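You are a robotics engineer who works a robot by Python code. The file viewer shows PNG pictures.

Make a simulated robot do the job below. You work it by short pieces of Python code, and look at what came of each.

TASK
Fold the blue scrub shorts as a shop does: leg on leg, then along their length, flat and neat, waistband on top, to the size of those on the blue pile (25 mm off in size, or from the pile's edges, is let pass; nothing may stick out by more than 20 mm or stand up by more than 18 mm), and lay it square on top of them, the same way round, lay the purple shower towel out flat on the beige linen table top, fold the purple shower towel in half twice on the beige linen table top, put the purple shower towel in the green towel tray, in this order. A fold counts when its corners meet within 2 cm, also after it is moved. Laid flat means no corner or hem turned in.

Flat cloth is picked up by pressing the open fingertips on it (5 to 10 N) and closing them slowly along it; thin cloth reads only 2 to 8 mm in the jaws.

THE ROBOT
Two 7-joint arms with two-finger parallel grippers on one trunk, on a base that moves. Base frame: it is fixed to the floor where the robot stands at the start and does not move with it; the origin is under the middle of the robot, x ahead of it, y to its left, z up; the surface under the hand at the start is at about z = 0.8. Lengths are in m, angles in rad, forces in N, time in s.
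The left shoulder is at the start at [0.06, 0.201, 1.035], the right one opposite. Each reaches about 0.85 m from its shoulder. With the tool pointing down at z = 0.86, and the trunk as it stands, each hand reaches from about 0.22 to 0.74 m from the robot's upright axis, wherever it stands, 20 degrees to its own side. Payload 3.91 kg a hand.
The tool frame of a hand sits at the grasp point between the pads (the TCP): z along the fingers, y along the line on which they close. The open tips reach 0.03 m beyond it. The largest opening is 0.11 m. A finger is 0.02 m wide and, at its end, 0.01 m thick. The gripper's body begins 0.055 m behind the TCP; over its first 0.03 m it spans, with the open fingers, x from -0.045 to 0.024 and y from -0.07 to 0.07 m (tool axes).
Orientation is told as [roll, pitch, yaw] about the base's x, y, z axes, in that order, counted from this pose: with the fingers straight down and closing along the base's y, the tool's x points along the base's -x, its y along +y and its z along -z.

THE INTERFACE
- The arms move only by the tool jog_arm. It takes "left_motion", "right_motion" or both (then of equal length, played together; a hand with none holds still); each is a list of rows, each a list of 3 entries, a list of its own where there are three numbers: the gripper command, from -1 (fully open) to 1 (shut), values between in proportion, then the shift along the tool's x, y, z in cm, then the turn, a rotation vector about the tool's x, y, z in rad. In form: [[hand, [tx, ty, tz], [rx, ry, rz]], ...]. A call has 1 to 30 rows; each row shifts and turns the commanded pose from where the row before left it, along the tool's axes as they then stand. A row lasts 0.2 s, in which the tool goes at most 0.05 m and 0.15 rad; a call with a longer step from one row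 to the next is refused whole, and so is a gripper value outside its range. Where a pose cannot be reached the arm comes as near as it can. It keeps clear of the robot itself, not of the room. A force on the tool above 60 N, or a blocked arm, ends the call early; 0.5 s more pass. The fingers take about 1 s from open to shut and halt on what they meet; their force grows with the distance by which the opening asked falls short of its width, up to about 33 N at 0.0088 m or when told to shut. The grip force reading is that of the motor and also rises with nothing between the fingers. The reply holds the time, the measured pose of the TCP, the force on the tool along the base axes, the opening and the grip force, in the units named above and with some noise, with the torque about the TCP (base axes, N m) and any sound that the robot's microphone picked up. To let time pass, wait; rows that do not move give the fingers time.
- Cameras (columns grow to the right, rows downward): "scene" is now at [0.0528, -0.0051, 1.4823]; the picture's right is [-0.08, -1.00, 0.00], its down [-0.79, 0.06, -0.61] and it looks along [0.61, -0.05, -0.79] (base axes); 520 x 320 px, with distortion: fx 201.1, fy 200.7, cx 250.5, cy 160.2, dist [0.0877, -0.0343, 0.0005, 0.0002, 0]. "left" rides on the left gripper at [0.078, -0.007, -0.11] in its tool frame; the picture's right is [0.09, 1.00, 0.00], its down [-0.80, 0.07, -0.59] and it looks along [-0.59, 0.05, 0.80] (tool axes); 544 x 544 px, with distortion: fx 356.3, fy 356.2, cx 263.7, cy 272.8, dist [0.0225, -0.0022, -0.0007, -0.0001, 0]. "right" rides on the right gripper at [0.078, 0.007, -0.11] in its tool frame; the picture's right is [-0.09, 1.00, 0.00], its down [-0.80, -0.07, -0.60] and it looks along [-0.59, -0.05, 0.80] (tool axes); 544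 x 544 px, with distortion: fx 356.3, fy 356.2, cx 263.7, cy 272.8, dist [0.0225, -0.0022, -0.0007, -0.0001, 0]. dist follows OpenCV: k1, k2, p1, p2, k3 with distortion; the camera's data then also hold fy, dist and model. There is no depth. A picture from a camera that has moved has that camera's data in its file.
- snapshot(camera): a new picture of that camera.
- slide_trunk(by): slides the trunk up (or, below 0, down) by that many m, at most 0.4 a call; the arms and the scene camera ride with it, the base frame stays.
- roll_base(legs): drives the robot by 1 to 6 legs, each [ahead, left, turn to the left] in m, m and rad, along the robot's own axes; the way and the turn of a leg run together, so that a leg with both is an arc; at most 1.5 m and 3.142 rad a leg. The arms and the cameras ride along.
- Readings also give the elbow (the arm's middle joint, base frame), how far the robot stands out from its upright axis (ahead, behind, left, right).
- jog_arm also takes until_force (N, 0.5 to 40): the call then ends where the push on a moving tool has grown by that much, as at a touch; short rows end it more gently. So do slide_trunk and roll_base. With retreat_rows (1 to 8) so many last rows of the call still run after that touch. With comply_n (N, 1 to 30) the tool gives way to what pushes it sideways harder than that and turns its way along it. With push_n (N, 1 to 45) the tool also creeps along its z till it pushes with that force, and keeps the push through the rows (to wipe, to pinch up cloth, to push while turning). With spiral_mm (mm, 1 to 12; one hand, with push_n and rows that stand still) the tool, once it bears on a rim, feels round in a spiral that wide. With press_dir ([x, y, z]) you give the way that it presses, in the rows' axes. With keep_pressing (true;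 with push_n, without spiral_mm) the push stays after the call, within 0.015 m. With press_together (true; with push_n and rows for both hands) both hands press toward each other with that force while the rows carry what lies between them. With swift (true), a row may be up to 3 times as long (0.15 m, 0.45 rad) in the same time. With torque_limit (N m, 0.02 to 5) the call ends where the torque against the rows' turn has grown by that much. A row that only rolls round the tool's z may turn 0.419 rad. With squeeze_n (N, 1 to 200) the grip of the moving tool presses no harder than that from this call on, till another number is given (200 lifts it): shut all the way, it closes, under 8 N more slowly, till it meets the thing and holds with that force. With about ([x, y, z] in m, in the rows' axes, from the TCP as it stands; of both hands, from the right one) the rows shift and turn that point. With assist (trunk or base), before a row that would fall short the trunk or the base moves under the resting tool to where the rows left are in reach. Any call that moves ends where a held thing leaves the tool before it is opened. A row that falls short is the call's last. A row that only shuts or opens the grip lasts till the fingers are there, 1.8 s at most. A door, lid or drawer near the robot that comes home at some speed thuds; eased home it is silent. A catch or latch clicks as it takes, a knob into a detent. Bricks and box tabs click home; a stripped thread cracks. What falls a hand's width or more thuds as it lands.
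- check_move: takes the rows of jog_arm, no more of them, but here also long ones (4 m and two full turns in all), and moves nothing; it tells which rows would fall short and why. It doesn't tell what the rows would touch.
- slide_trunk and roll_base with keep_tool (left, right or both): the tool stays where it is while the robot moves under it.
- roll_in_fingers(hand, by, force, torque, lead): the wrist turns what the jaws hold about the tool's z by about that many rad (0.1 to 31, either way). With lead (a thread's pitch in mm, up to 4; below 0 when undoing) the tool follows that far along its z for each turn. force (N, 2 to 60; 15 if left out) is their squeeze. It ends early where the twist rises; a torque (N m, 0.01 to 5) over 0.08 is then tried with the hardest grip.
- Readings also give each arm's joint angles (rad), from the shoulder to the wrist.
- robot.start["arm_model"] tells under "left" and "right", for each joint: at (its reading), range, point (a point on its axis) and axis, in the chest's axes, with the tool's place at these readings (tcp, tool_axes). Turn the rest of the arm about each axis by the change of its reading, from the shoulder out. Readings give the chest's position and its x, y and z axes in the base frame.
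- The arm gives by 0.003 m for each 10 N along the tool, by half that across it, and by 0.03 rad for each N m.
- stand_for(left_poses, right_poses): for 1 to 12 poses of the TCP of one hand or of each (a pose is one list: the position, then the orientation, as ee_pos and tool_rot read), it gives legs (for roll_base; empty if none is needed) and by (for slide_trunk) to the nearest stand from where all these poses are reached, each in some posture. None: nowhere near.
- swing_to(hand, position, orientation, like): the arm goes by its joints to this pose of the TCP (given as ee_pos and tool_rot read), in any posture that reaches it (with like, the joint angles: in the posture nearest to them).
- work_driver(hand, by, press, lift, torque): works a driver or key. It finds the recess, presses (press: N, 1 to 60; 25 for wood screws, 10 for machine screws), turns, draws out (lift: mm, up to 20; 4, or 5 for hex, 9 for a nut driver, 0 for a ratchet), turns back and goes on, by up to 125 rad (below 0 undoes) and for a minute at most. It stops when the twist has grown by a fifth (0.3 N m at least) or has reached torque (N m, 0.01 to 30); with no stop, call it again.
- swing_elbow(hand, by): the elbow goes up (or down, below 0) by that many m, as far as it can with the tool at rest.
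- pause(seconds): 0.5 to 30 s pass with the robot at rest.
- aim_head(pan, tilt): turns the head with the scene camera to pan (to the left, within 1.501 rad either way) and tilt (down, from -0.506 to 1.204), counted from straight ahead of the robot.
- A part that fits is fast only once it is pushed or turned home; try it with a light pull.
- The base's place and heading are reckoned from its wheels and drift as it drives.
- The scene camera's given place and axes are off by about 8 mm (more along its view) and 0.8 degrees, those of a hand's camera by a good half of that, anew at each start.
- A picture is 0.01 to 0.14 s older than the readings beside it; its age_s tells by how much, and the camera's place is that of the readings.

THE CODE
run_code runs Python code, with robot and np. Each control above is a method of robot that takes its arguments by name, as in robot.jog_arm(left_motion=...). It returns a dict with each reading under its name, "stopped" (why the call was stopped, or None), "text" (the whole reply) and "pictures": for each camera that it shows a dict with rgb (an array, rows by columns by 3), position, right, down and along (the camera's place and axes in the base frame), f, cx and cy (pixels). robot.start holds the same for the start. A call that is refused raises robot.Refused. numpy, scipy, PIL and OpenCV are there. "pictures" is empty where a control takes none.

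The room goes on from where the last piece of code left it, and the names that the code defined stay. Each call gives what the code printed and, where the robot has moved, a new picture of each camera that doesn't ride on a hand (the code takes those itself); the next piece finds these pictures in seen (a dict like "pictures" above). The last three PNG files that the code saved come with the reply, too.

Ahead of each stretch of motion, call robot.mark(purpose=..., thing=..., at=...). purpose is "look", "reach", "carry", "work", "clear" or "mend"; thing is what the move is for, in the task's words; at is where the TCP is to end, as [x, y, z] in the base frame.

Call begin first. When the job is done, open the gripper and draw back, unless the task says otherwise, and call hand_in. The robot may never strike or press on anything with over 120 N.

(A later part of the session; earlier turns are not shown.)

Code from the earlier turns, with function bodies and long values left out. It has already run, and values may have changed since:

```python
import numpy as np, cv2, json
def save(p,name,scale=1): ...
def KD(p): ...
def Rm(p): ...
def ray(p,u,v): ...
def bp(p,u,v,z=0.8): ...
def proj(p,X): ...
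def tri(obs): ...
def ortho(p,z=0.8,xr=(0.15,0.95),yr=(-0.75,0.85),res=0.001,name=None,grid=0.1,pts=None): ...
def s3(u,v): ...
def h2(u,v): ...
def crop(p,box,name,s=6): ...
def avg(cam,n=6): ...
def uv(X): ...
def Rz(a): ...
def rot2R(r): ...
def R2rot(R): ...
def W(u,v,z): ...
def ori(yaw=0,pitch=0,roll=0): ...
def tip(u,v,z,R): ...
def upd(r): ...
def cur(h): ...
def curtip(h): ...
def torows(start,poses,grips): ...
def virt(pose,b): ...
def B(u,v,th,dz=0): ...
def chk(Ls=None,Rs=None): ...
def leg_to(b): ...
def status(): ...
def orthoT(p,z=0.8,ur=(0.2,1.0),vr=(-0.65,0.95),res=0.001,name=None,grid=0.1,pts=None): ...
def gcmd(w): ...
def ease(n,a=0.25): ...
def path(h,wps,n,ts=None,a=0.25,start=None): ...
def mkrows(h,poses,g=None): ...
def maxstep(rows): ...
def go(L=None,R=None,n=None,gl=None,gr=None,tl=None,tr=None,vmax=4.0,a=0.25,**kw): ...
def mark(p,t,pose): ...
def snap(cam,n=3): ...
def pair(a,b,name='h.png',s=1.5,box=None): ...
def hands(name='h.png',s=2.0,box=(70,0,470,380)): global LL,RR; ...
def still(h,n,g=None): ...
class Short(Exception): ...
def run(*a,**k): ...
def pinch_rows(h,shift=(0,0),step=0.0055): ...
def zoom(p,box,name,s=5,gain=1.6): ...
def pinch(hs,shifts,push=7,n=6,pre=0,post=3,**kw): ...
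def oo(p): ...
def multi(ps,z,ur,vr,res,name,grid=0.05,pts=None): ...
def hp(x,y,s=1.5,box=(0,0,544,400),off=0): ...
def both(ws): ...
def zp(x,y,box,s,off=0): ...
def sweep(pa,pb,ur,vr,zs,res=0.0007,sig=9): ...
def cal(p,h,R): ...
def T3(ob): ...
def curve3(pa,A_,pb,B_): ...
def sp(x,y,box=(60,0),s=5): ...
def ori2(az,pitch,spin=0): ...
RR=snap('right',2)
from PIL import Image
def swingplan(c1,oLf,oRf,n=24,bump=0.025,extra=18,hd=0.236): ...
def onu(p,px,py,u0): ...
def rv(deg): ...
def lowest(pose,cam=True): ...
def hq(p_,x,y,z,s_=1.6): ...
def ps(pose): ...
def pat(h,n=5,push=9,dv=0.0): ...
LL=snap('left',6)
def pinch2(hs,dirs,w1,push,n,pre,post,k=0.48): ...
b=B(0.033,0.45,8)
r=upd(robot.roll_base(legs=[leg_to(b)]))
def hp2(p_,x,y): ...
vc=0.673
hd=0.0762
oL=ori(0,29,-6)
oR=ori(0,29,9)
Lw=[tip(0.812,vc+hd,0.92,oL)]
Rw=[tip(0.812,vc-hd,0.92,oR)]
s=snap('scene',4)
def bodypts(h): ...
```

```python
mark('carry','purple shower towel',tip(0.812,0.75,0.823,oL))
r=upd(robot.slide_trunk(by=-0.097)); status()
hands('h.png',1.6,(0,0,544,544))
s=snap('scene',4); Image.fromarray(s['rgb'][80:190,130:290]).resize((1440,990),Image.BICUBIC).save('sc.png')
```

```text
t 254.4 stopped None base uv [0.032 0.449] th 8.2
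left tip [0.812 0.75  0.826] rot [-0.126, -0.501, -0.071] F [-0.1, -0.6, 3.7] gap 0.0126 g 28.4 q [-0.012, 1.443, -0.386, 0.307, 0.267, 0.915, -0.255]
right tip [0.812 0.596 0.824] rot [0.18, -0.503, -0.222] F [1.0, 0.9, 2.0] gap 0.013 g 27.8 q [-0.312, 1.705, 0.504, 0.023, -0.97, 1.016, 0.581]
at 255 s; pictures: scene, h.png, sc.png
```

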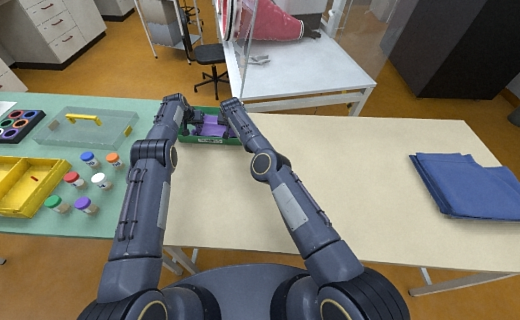

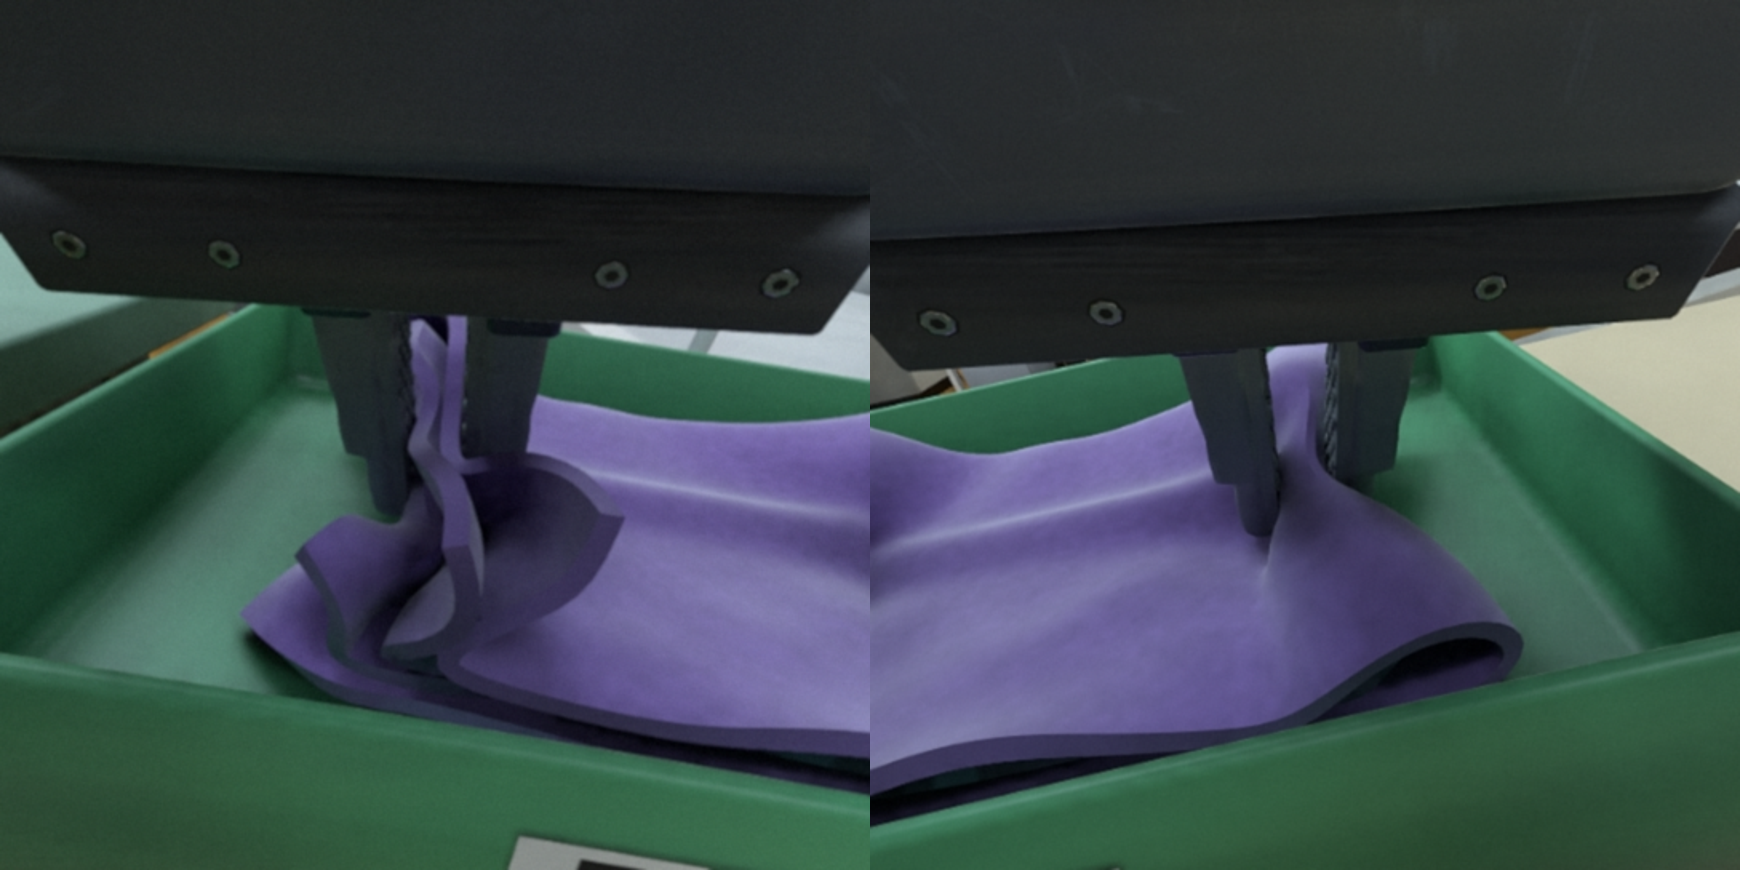

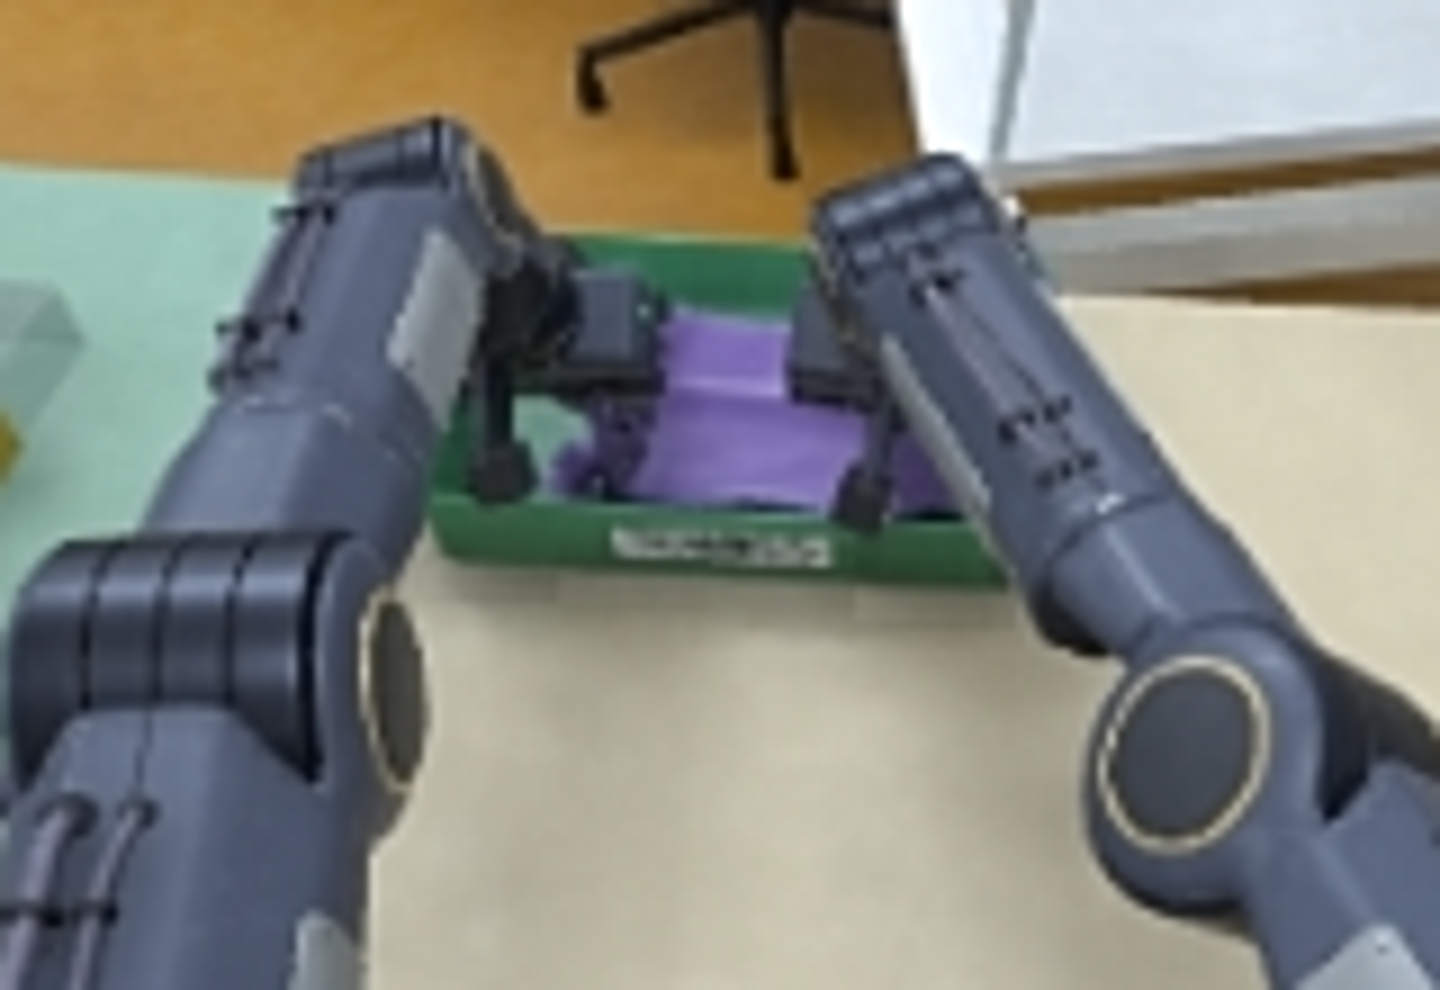

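```python
RLc=cur('left')[1];RRc=cur('right')[1]; tl=np.array(curtip('left')); tr=np.array(curtip('right'))
ws=list(np.linspace(0.013,0.05,6)[1:])+[0.05]*2
fr=[0]+[(w-0.013)/0.037 for w in ws[:-1]]
Lp=[tip(*(tl+np.array([-0.001,0.017,0.001])*f),RLc) for f in fr]; Rp=[tip(*(tr+np.array([-0.001,-0.016,0.002])*f),RRc) for f in fr]
mark('clear','purple shower towel',Lp[-1])
run(Lp,Rp,[gcmd(w) for w in ws],[gcmd(w) for w in ws]); status()
hands('h.png',1.6,(0,0,544,544))
```

```text
t 257.4 stopped None base uv [0.032 0.449] th 8.2
left tip [0.811 0.767 0.825] rot [-0.122, -0.503, -0.073] F [0.0, -0.4, 0.6] gap 0.0502 g 0.1 q [0.019, 1.452, -0.38, 0.262, 0.267, 0.944, -0.274]
right tip [0.81  0.579 0.825] rot [0.176, -0.499, -0.22] F [0.7, 0.4, 0.1] gap 0.0497 g 0.1 q [-0.225, 1.552, 0.457, 0.347, -1.011, 0.925, 0.721]
at 257 s; pictures: scene, h.png
```

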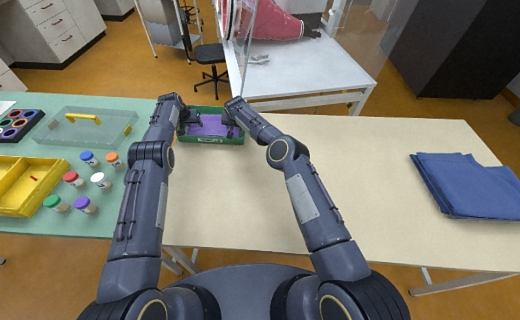

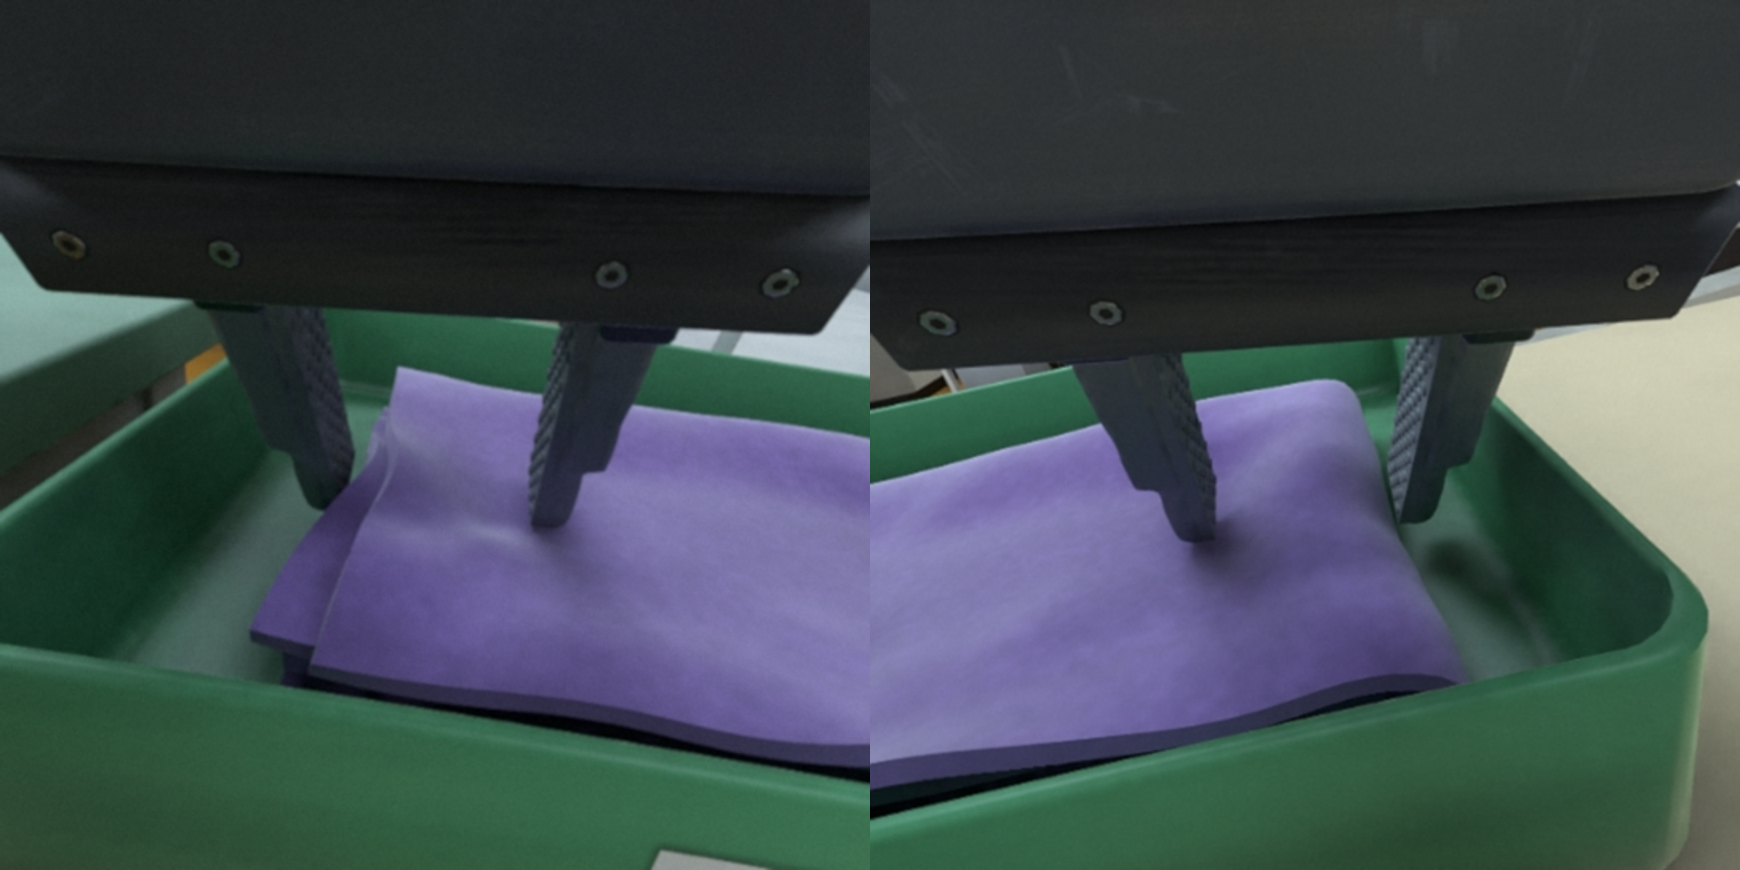

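```python
LA=LL
Lw=[tip(0.797,0.769,0.86,ori(0,27,-5)),tip(0.785,0.769,0.885,ori(0,22,-3))]
Rw=[tip(0.793,0.578,0.865,RRc),tip(0.77,0.572,0.91,ori(0,24,12))]
mark('clear','purple shower towel',Lw[-1])
go(Lw,Rw,n=7,a=0.4); status()
hands('h.png',1.6,(0,0,544,544))
LL=snap('left',6)
orthoT(LL,0.815,(0.70,0.94),(0.62,0.84),0.00025,'o.png',0.01)
```

```text
t 260.2 stopped None base uv [0.032 0.449] th 8.2
left tip [0.785 0.769 0.886] rot [-0.056, -0.382, -0.119] F [0.5, -0.1, 0.3] gap 0.0502 g 0.1 q [-0.037, 1.354, -0.431, 0.251, 0.206, 1.168, -0.227]
right tip [0.769 0.572 0.91 ] rot [0.23, -0.415, -0.227] F [0.5, 0.0, -0.4] gap 0.0496 g 0.1 q [-0.192, 1.276, 0.482, 0.658, -0.935, 1.0, 0.794]
at 260 s; pictures: scene, h.png, o.png
```

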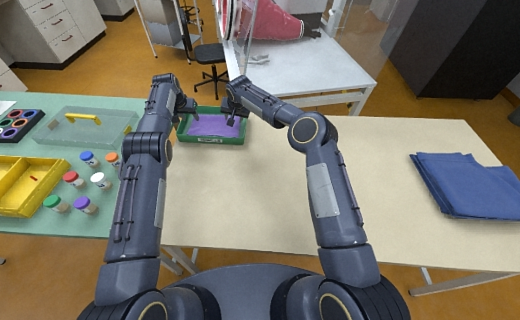

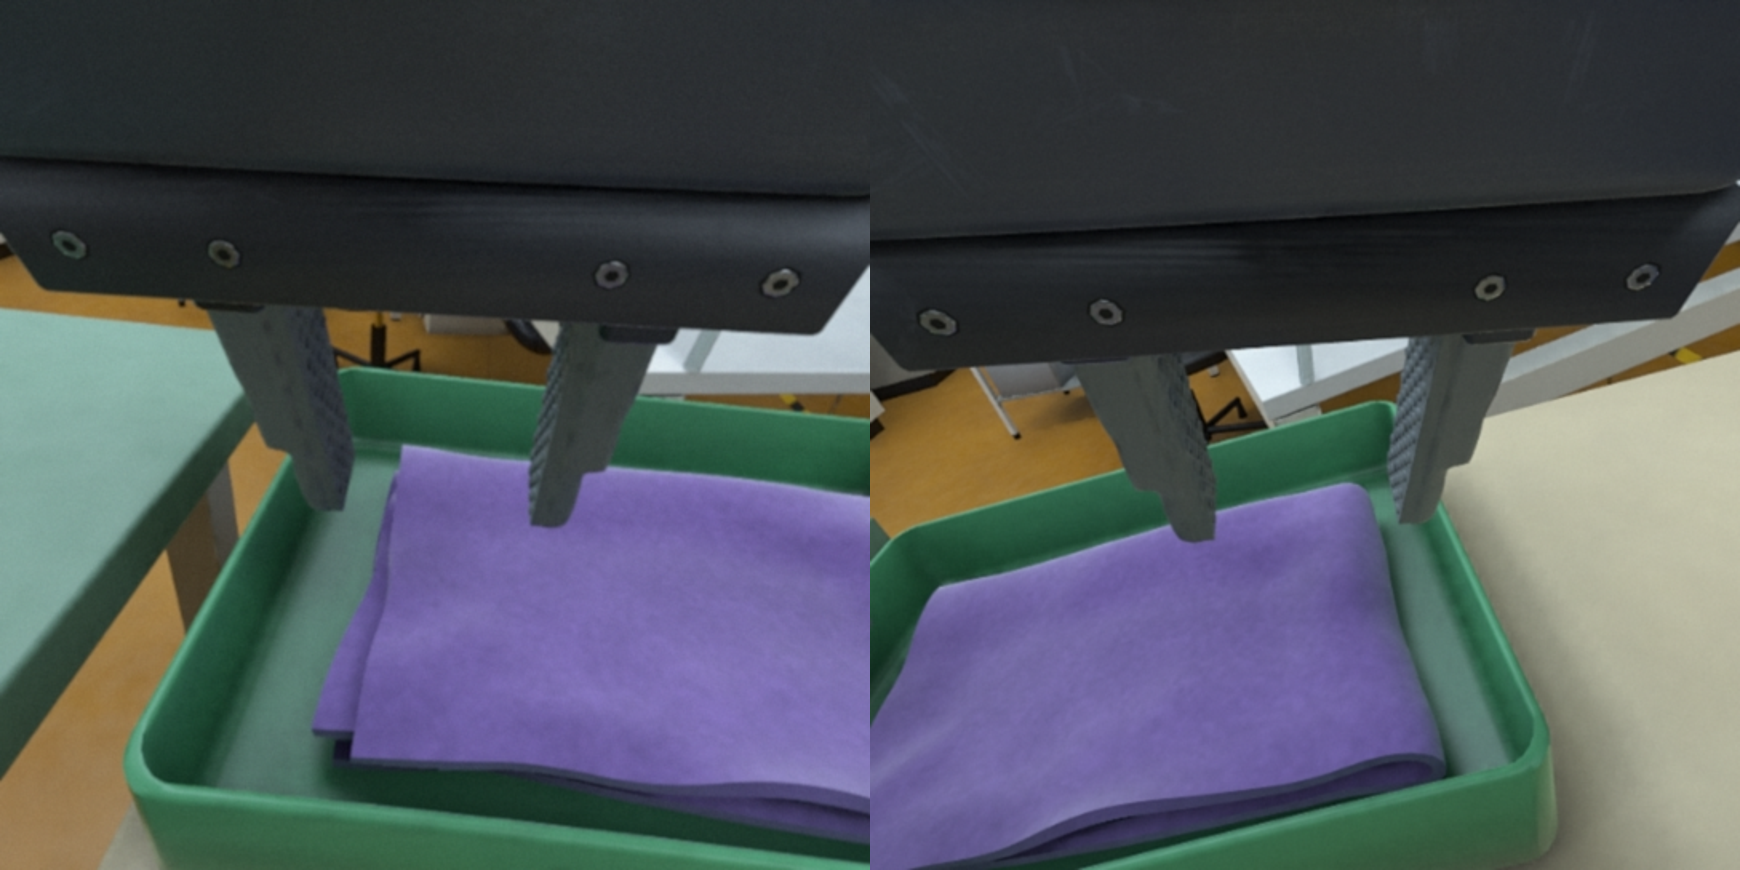

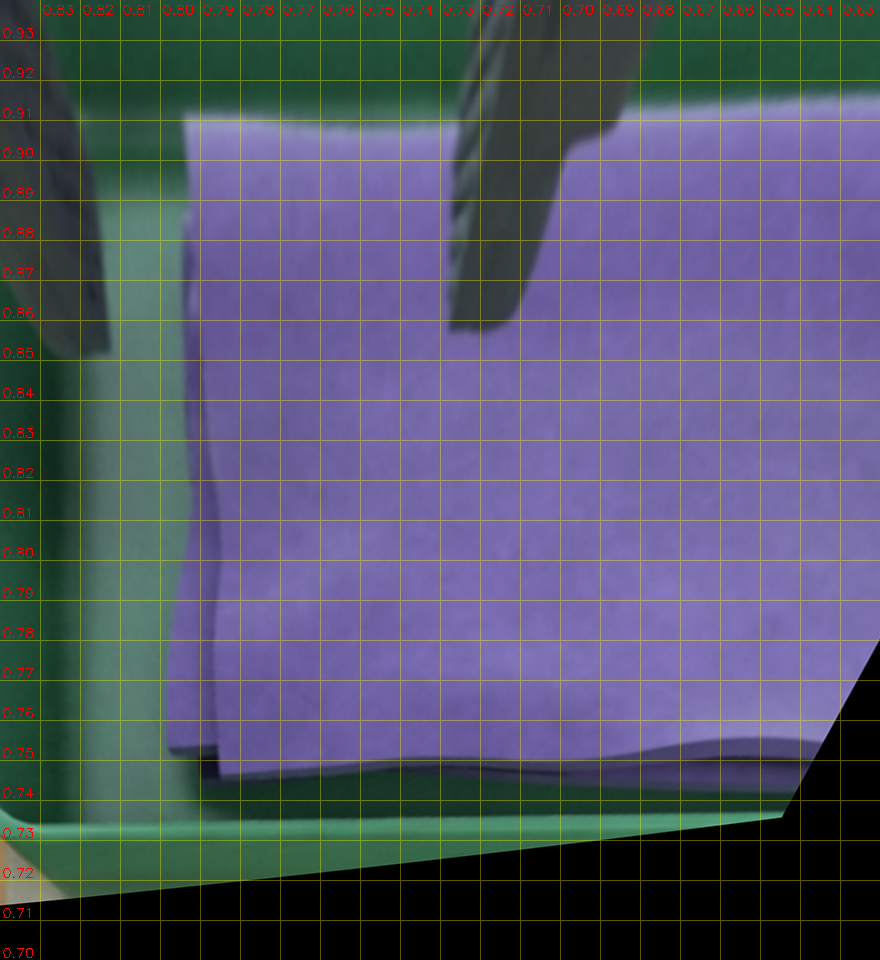

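```python
bA=(325,100,405,170); bB=(295,45,365,105)
zoom(LA,bA,'z0.png',11,1.9); zoom(LL,bB,'z.png',13,1.9)
```

```text
at 260 s; pictures: z0.png, z.png
```

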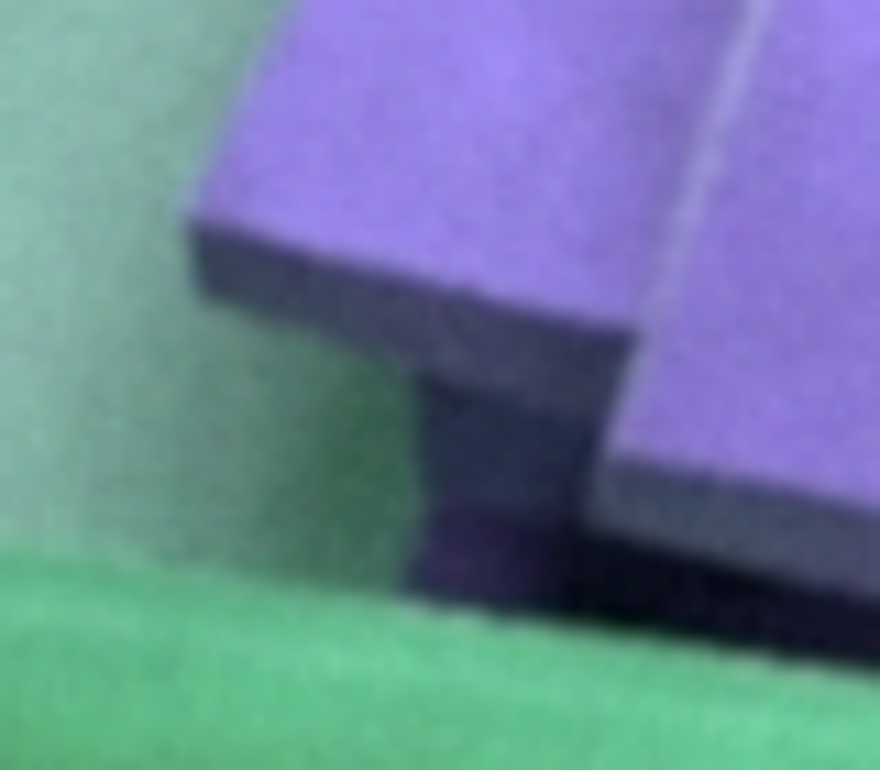

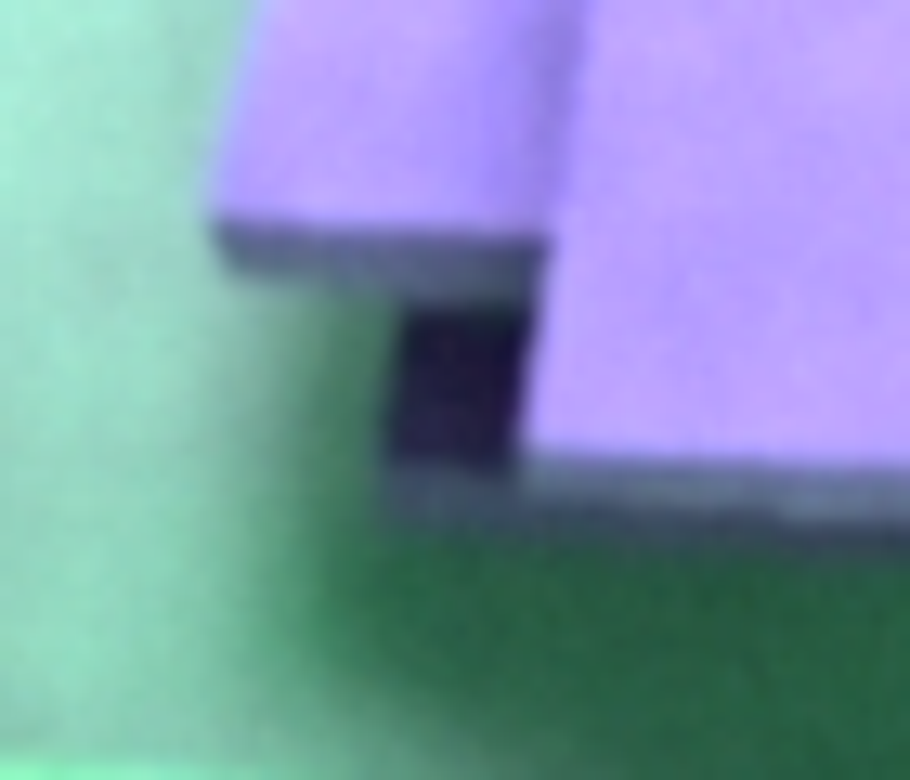

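```python
c3,e3=T3([(LA,*zp(195,258,bA,11)),(LL,*zp(222,245,bB,13))])
c4,e4=T3([(LA,*zp(600,490,bA,11)),(LL,*zp(522,482,bB,13))])
print('c3',c3,e3,'c4',c4,e4)
for z in (0.805,0.807,0.81): print('c1',z,uv(bp(LL,*zp(385,492,bB,13),z)))
for z in (0.81,0.813,0.816): print('c2',z,uv(bp(LA,*zp(420,460,bA,11),z)),uv(bp(LL,*zp(402,285,bB,13),z)))
print('up loop',T3([(LA,543.5-398/1.6,543.5-368/1.6),(LL,543.5-403/1.6,543.5-446/1.6)]))
print('lo loop',T3([(LA,543.5-385/1.6,543.5-408/1.6),(LL,543.5-396/1.6,543.5-474/1.6)]))
```

```text
c3 [0.745 0.795 0.828] [array([ 1.7, -0.3]), array([-1. ,  0.3])] c4 [0.736 0.782 0.832] [array([ 3. , -0.2]), array([-1.7,  0.2])]
c1 0.805 [0.75  0.791 0.805]
c1 0.807 [0.749 0.791 0.807]
c1 0.81 [0.747 0.79  0.81 ]
c2 0.81 [0.756 0.792 0.81 ] [0.754 0.791 0.81 ]
c2 0.813 [0.753 0.791 0.813] [0.753 0.791 0.813]
c2 0.816 [0.751 0.79  0.816] [0.751 0.79  0.816]
up loop (array([0.884, 0.791, 0.832]), [array([-0.3, -0. ]), array([ 0.3, -0. ])])
lo loop (array([0.887, 0.794, 0.813]), [array([-0.7, -0.1]), array([ 0.6, -0. ])])
at 260 s; pictures: none, as the robot has not moved
```

```python
oT=ori(0,18,-3)
Lw=[tip(0.760,0.742,0.855,oT),tip(0.755,0.740,0.838,oT),tip(0.760,0.744,0.821,oT)]
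Rw=[tip(0.62,0.50,0.94,ori(10,15,10))]
mark('work','purple shower towel',tip(0.76,0.745,0.816,oT))
go(Lw,Rw,n=9,a=0.35,gr=-1); 
pat('left',6,10,0.003); status()
LP=snap('left',3)
go([tip(0.757,0.75,0.875,ori(0,18,-3))],None,n=5,a=0.4); status()
hands('h.png',1.6,(0,0,544,544))
LB=LL=snap('left',6); RB=RR=snap('right',6)
```

```text
t 264.1 stopped None base uv [0.032 0.449] th 8.2
left tip [0.763 0.745 0.817] rot [-0.051, -0.323, -0.119] F [-2.0, -1.3, 9.3] gap 0.0499 g 0.1 q [-0.08, 1.356, -0.429, 0.49, 0.19, 1.0, -0.22]
right tip [0.62  0.499 0.94 ] rot [0.143, -0.283, -0.005] F [0.5, 0.6, -0.1] gap 0.1099 g 0.0 q [-0.002, 0.841, 0.576, 1.41, -0.901, 0.976, 0.843]
t 266.0 stopped None base uv [0.032 0.449] th 8.2
left tip [0.757 0.751 0.87 ] rot [-0.061, -0.302, -0.115] F [0.0, 0.0, 0.2] gap 0.0502 g 0.0 q [-0.094, 1.278, -0.426, 0.471, 0.18, 1.121, -0.215]
right tip [0.621 0.499 0.94 ] rot [0.141, -0.281, -0.005] F [0.2, 0.3, -0.4] gap 0.1099 g 0.1 q [-0.002, 0.84, 0.576, 1.412, -0.901, 0.974, 0.843]
at 266 s; pictures: scene, h.png
```

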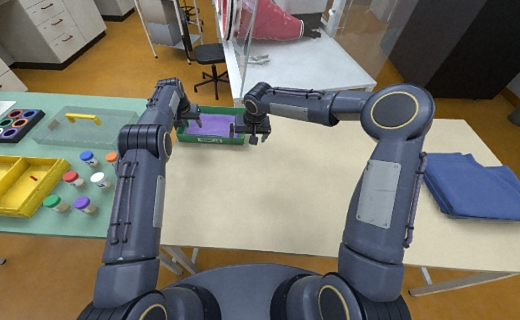

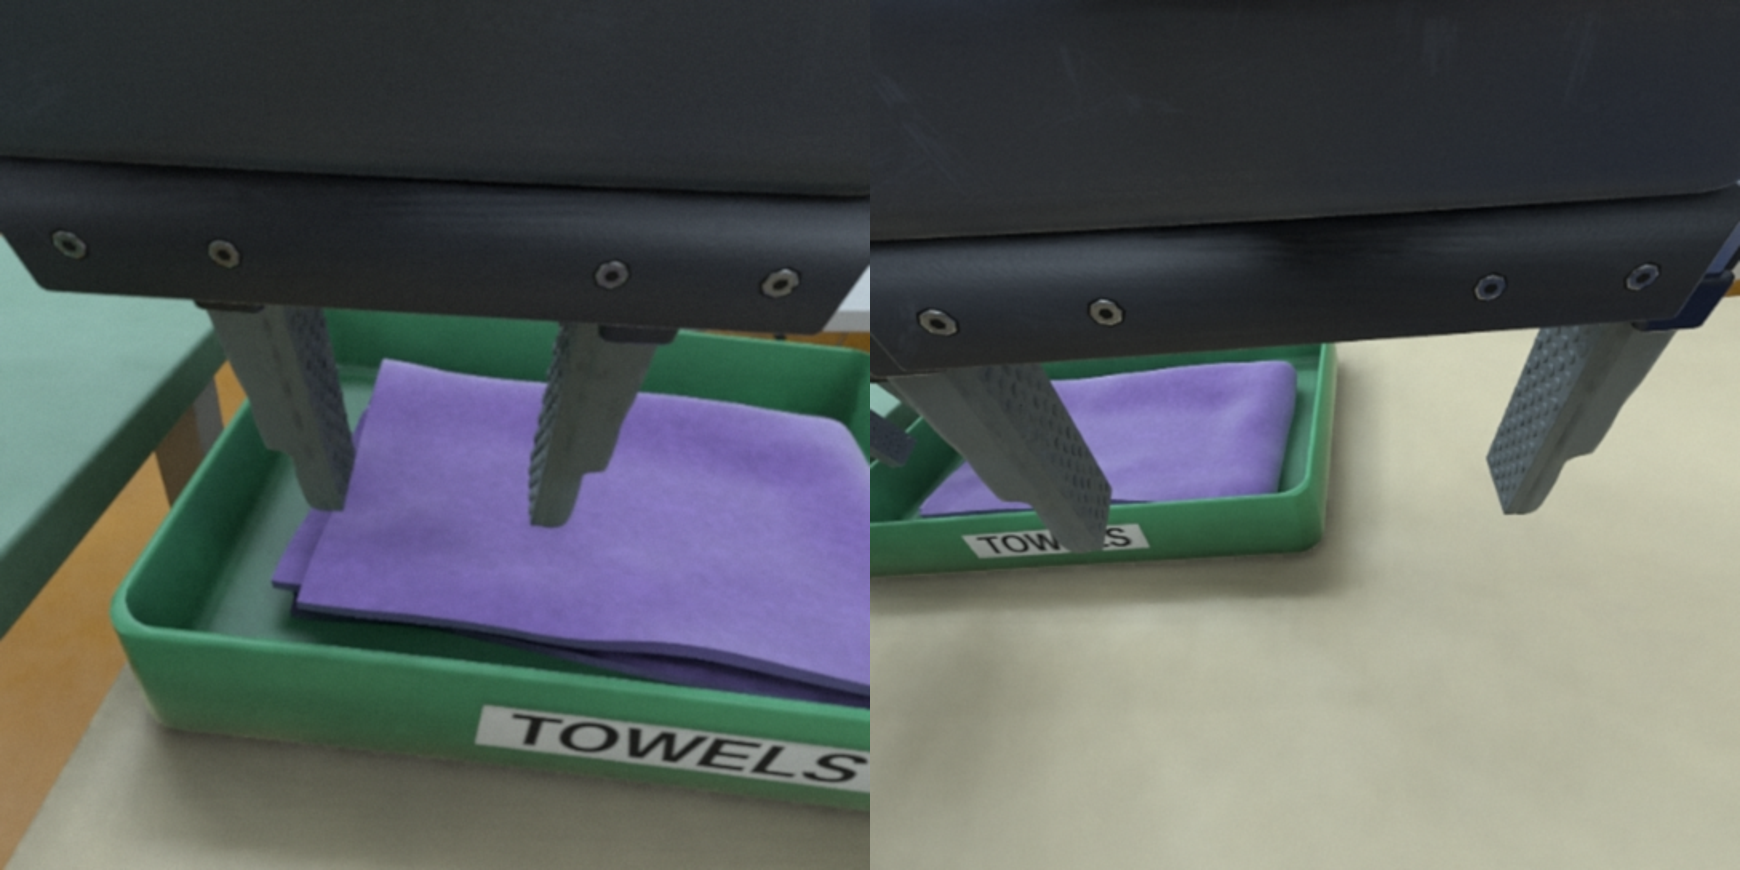

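```python
bB=(325,140,385,190); bC=(480,200,540,250); bP=(330,180,440,290)
zoom(LB,bB,'z.png',15,1.9); zoom(RB,bC,'z0.png',15,1.9); zoom(LP,(290,150,450,300),'z2.png',6,1.9)
```

```text
at 266 s; pictures: z.png, z0.png, z2.png
```

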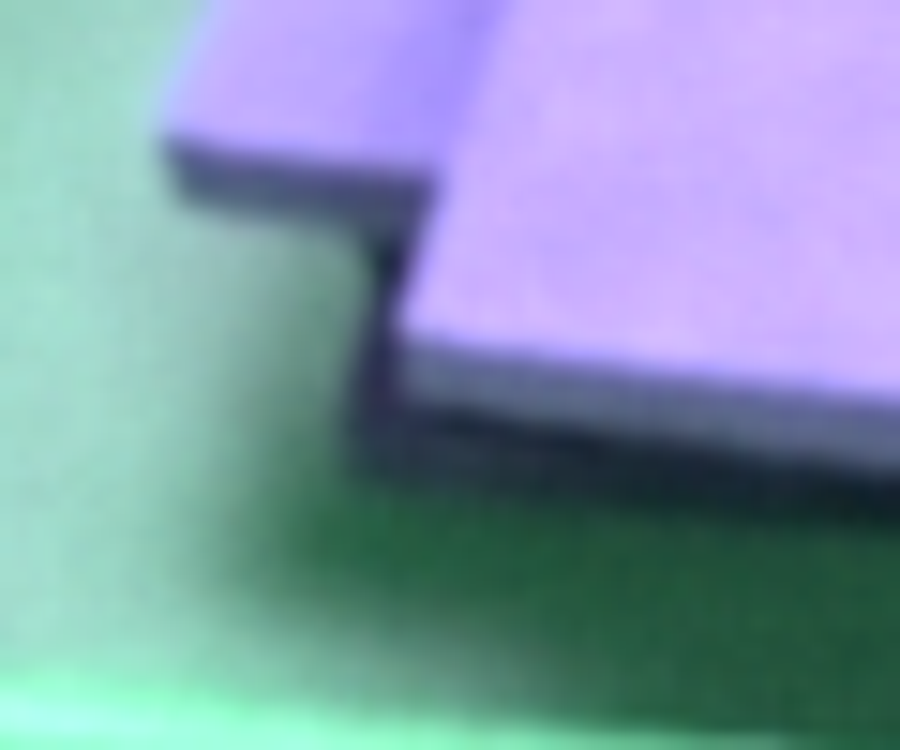

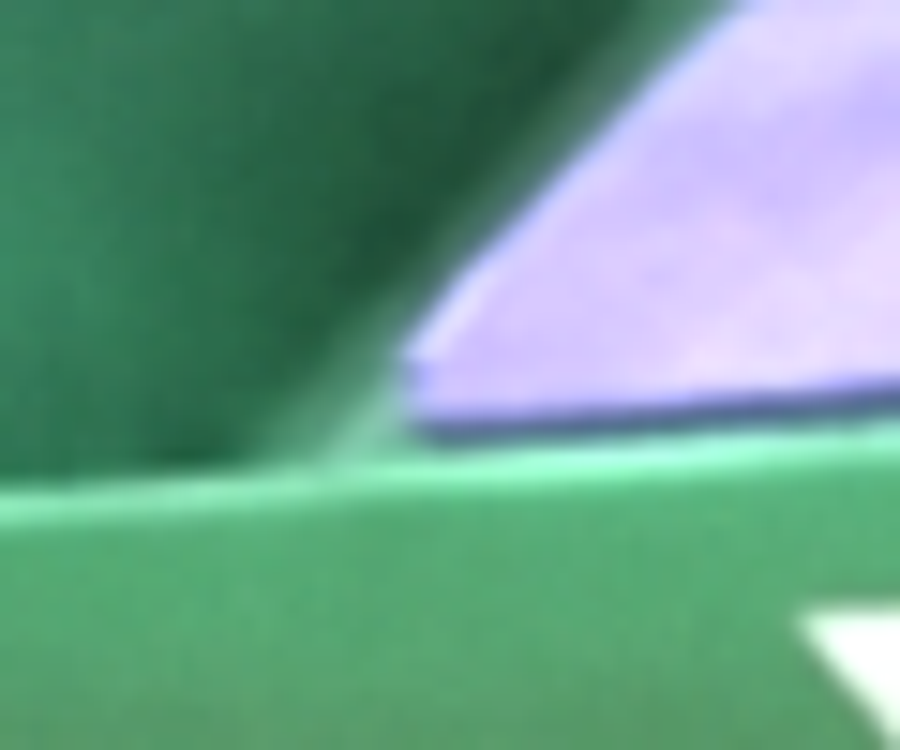

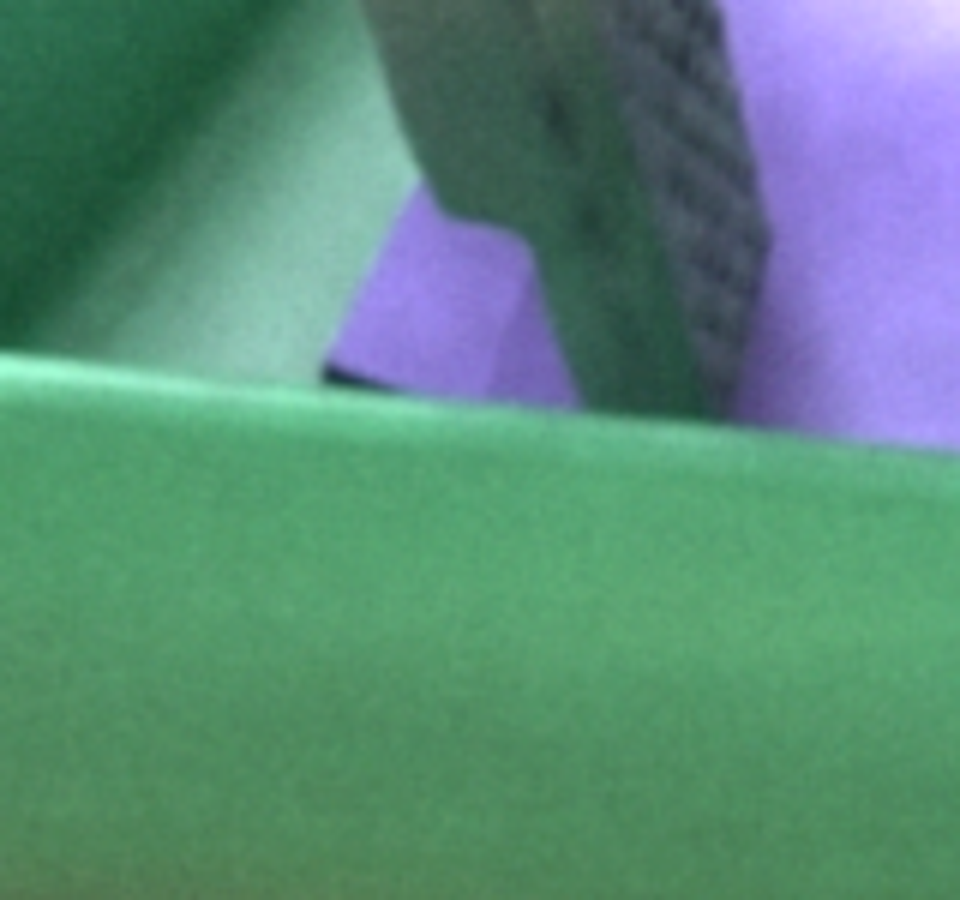

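```python
print('c4',T3([(LB,*zp(402,365,bB,15)),(RB,*zp(415,428,bC,15))]))
print('c3',T3([(LB,*zp(170,172,bB,15)),(RB,*zp(402,362,bC,15))]))
for z in (0.818,0.822,0.826,0.83): print('c4',z,uv(bp(LB,*zp(402,365,bB,15),z)),'c3',uv(bp(LB,*zp(170,172,bB,15),z)))
for z in (0.805,0.807): print('c1',z,uv(bp(LB,*zp(350,440,bB,15),z)))
print('c2',uv(bp(LB,*zp(372,262,bB,15),0.812)))
print(uv(np.array(LB['position'])))
```

```text
c4 (array([0.749, 0.792, 0.82 ]), [array([ 0.1, -0.3]), array([-0.1,  0.1])])
c3 (array([0.76 , 0.804, 0.816]), [array([-0.4,  0.8]), array([ 0.1, -0.4])])
c4 0.818 [0.751 0.793 0.818] c3 [0.758 0.803 0.818]
c4 0.822 [0.748 0.792 0.822] c3 [0.755 0.802 0.822]
c4 0.826 [0.745 0.791 0.826] c3 [0.752 0.8   0.826]
c4 0.83 [0.742 0.789 0.83 ] c3 [0.749 0.799 0.83 ]
c1 0.805 [0.757 0.797 0.805]
c1 0.807 [0.755 0.797 0.807]
c2 [0.759 0.797 0.812]
[0.638 0.748 0.978]
at 266 s; pictures: none, as the robot has not moved
```

```python
bD=(270,270,340,340)
zoom(LB,bD,'z.png',12,1.3)
zoom(LP,(260,290,340,370),'z2.png',10,1.3)
for z in (0.82,0.825,0.83,0.835): print(z,uv(bp(LB,543.5-384.5/1.6,543.5-360/1.6,z)))
```

```text
0.82 [0.913 0.793 0.82 ]
0.825 [0.904 0.791 0.825]
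0.83 [0.895 0.79  0.83 ]
0.835 [0.886 0.788 0.835]
at 266 s; pictures: z.png, z2.png
```

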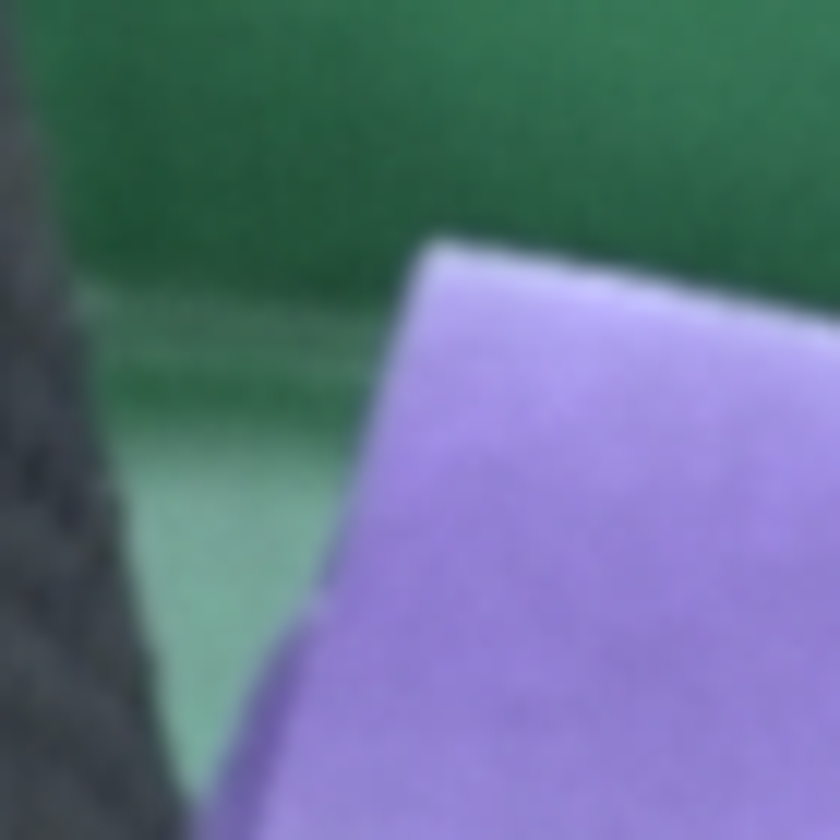

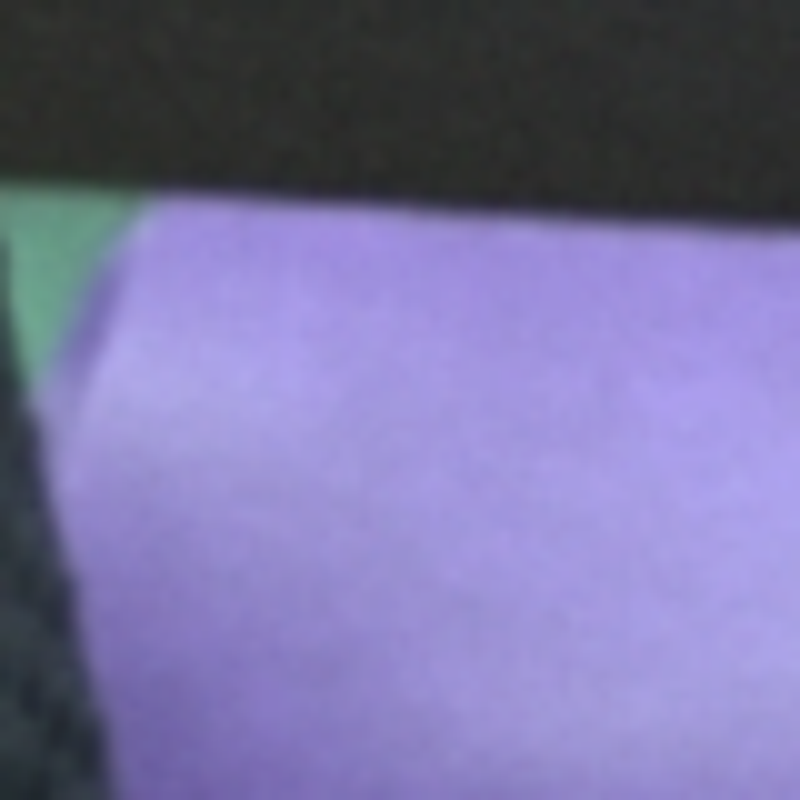

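```python
Lw=[tip(0.72,0.752,0.925,ori(0,17,-3)),tip(0.55,0.76,1.0,ori(5,12,-5))]
Rw=[tip(0.52,0.33,1.0,ori(8,10,5))]
mark('clear','purple shower towel',Lw[-1])
go(Lw,Rw,n=11,gl=-1,gr=-1,a=0.35); status()
s=snap('scene',8); Image.fromarray(s['rgb']).resize((1560,960),Image.LANCZOS).save('sc.png')
hands('h.png',1.6,(0,0,544,544))
orthoT(s,0.845,(0.3,0.85),(-0.62,-0.08),0.0006,'o.png',0.05)
```

```text
t 269.1 stopped None base uv [0.032 0.449] th 8.2
left tip [0.549 0.759 0.999] rot [-0.103, -0.206, -0.026] F [0.3, -0.1, 0.5] gap 0.11 g 0.1 q [-0.396, 0.525, -0.562, 1.452, 0.063, 1.007, -0.182]
right tip [0.52 0.33 1.  ] rot [0.063, -0.185, -0.002] F [0.2, 0.5, -0.1] gap 0.1099 g 0.1 q [0.386, 0.337, 0.698, 1.799, -0.63, 1.058, 0.557]
at 269 s; pictures: scene, sc.png, h.png, o.png
```

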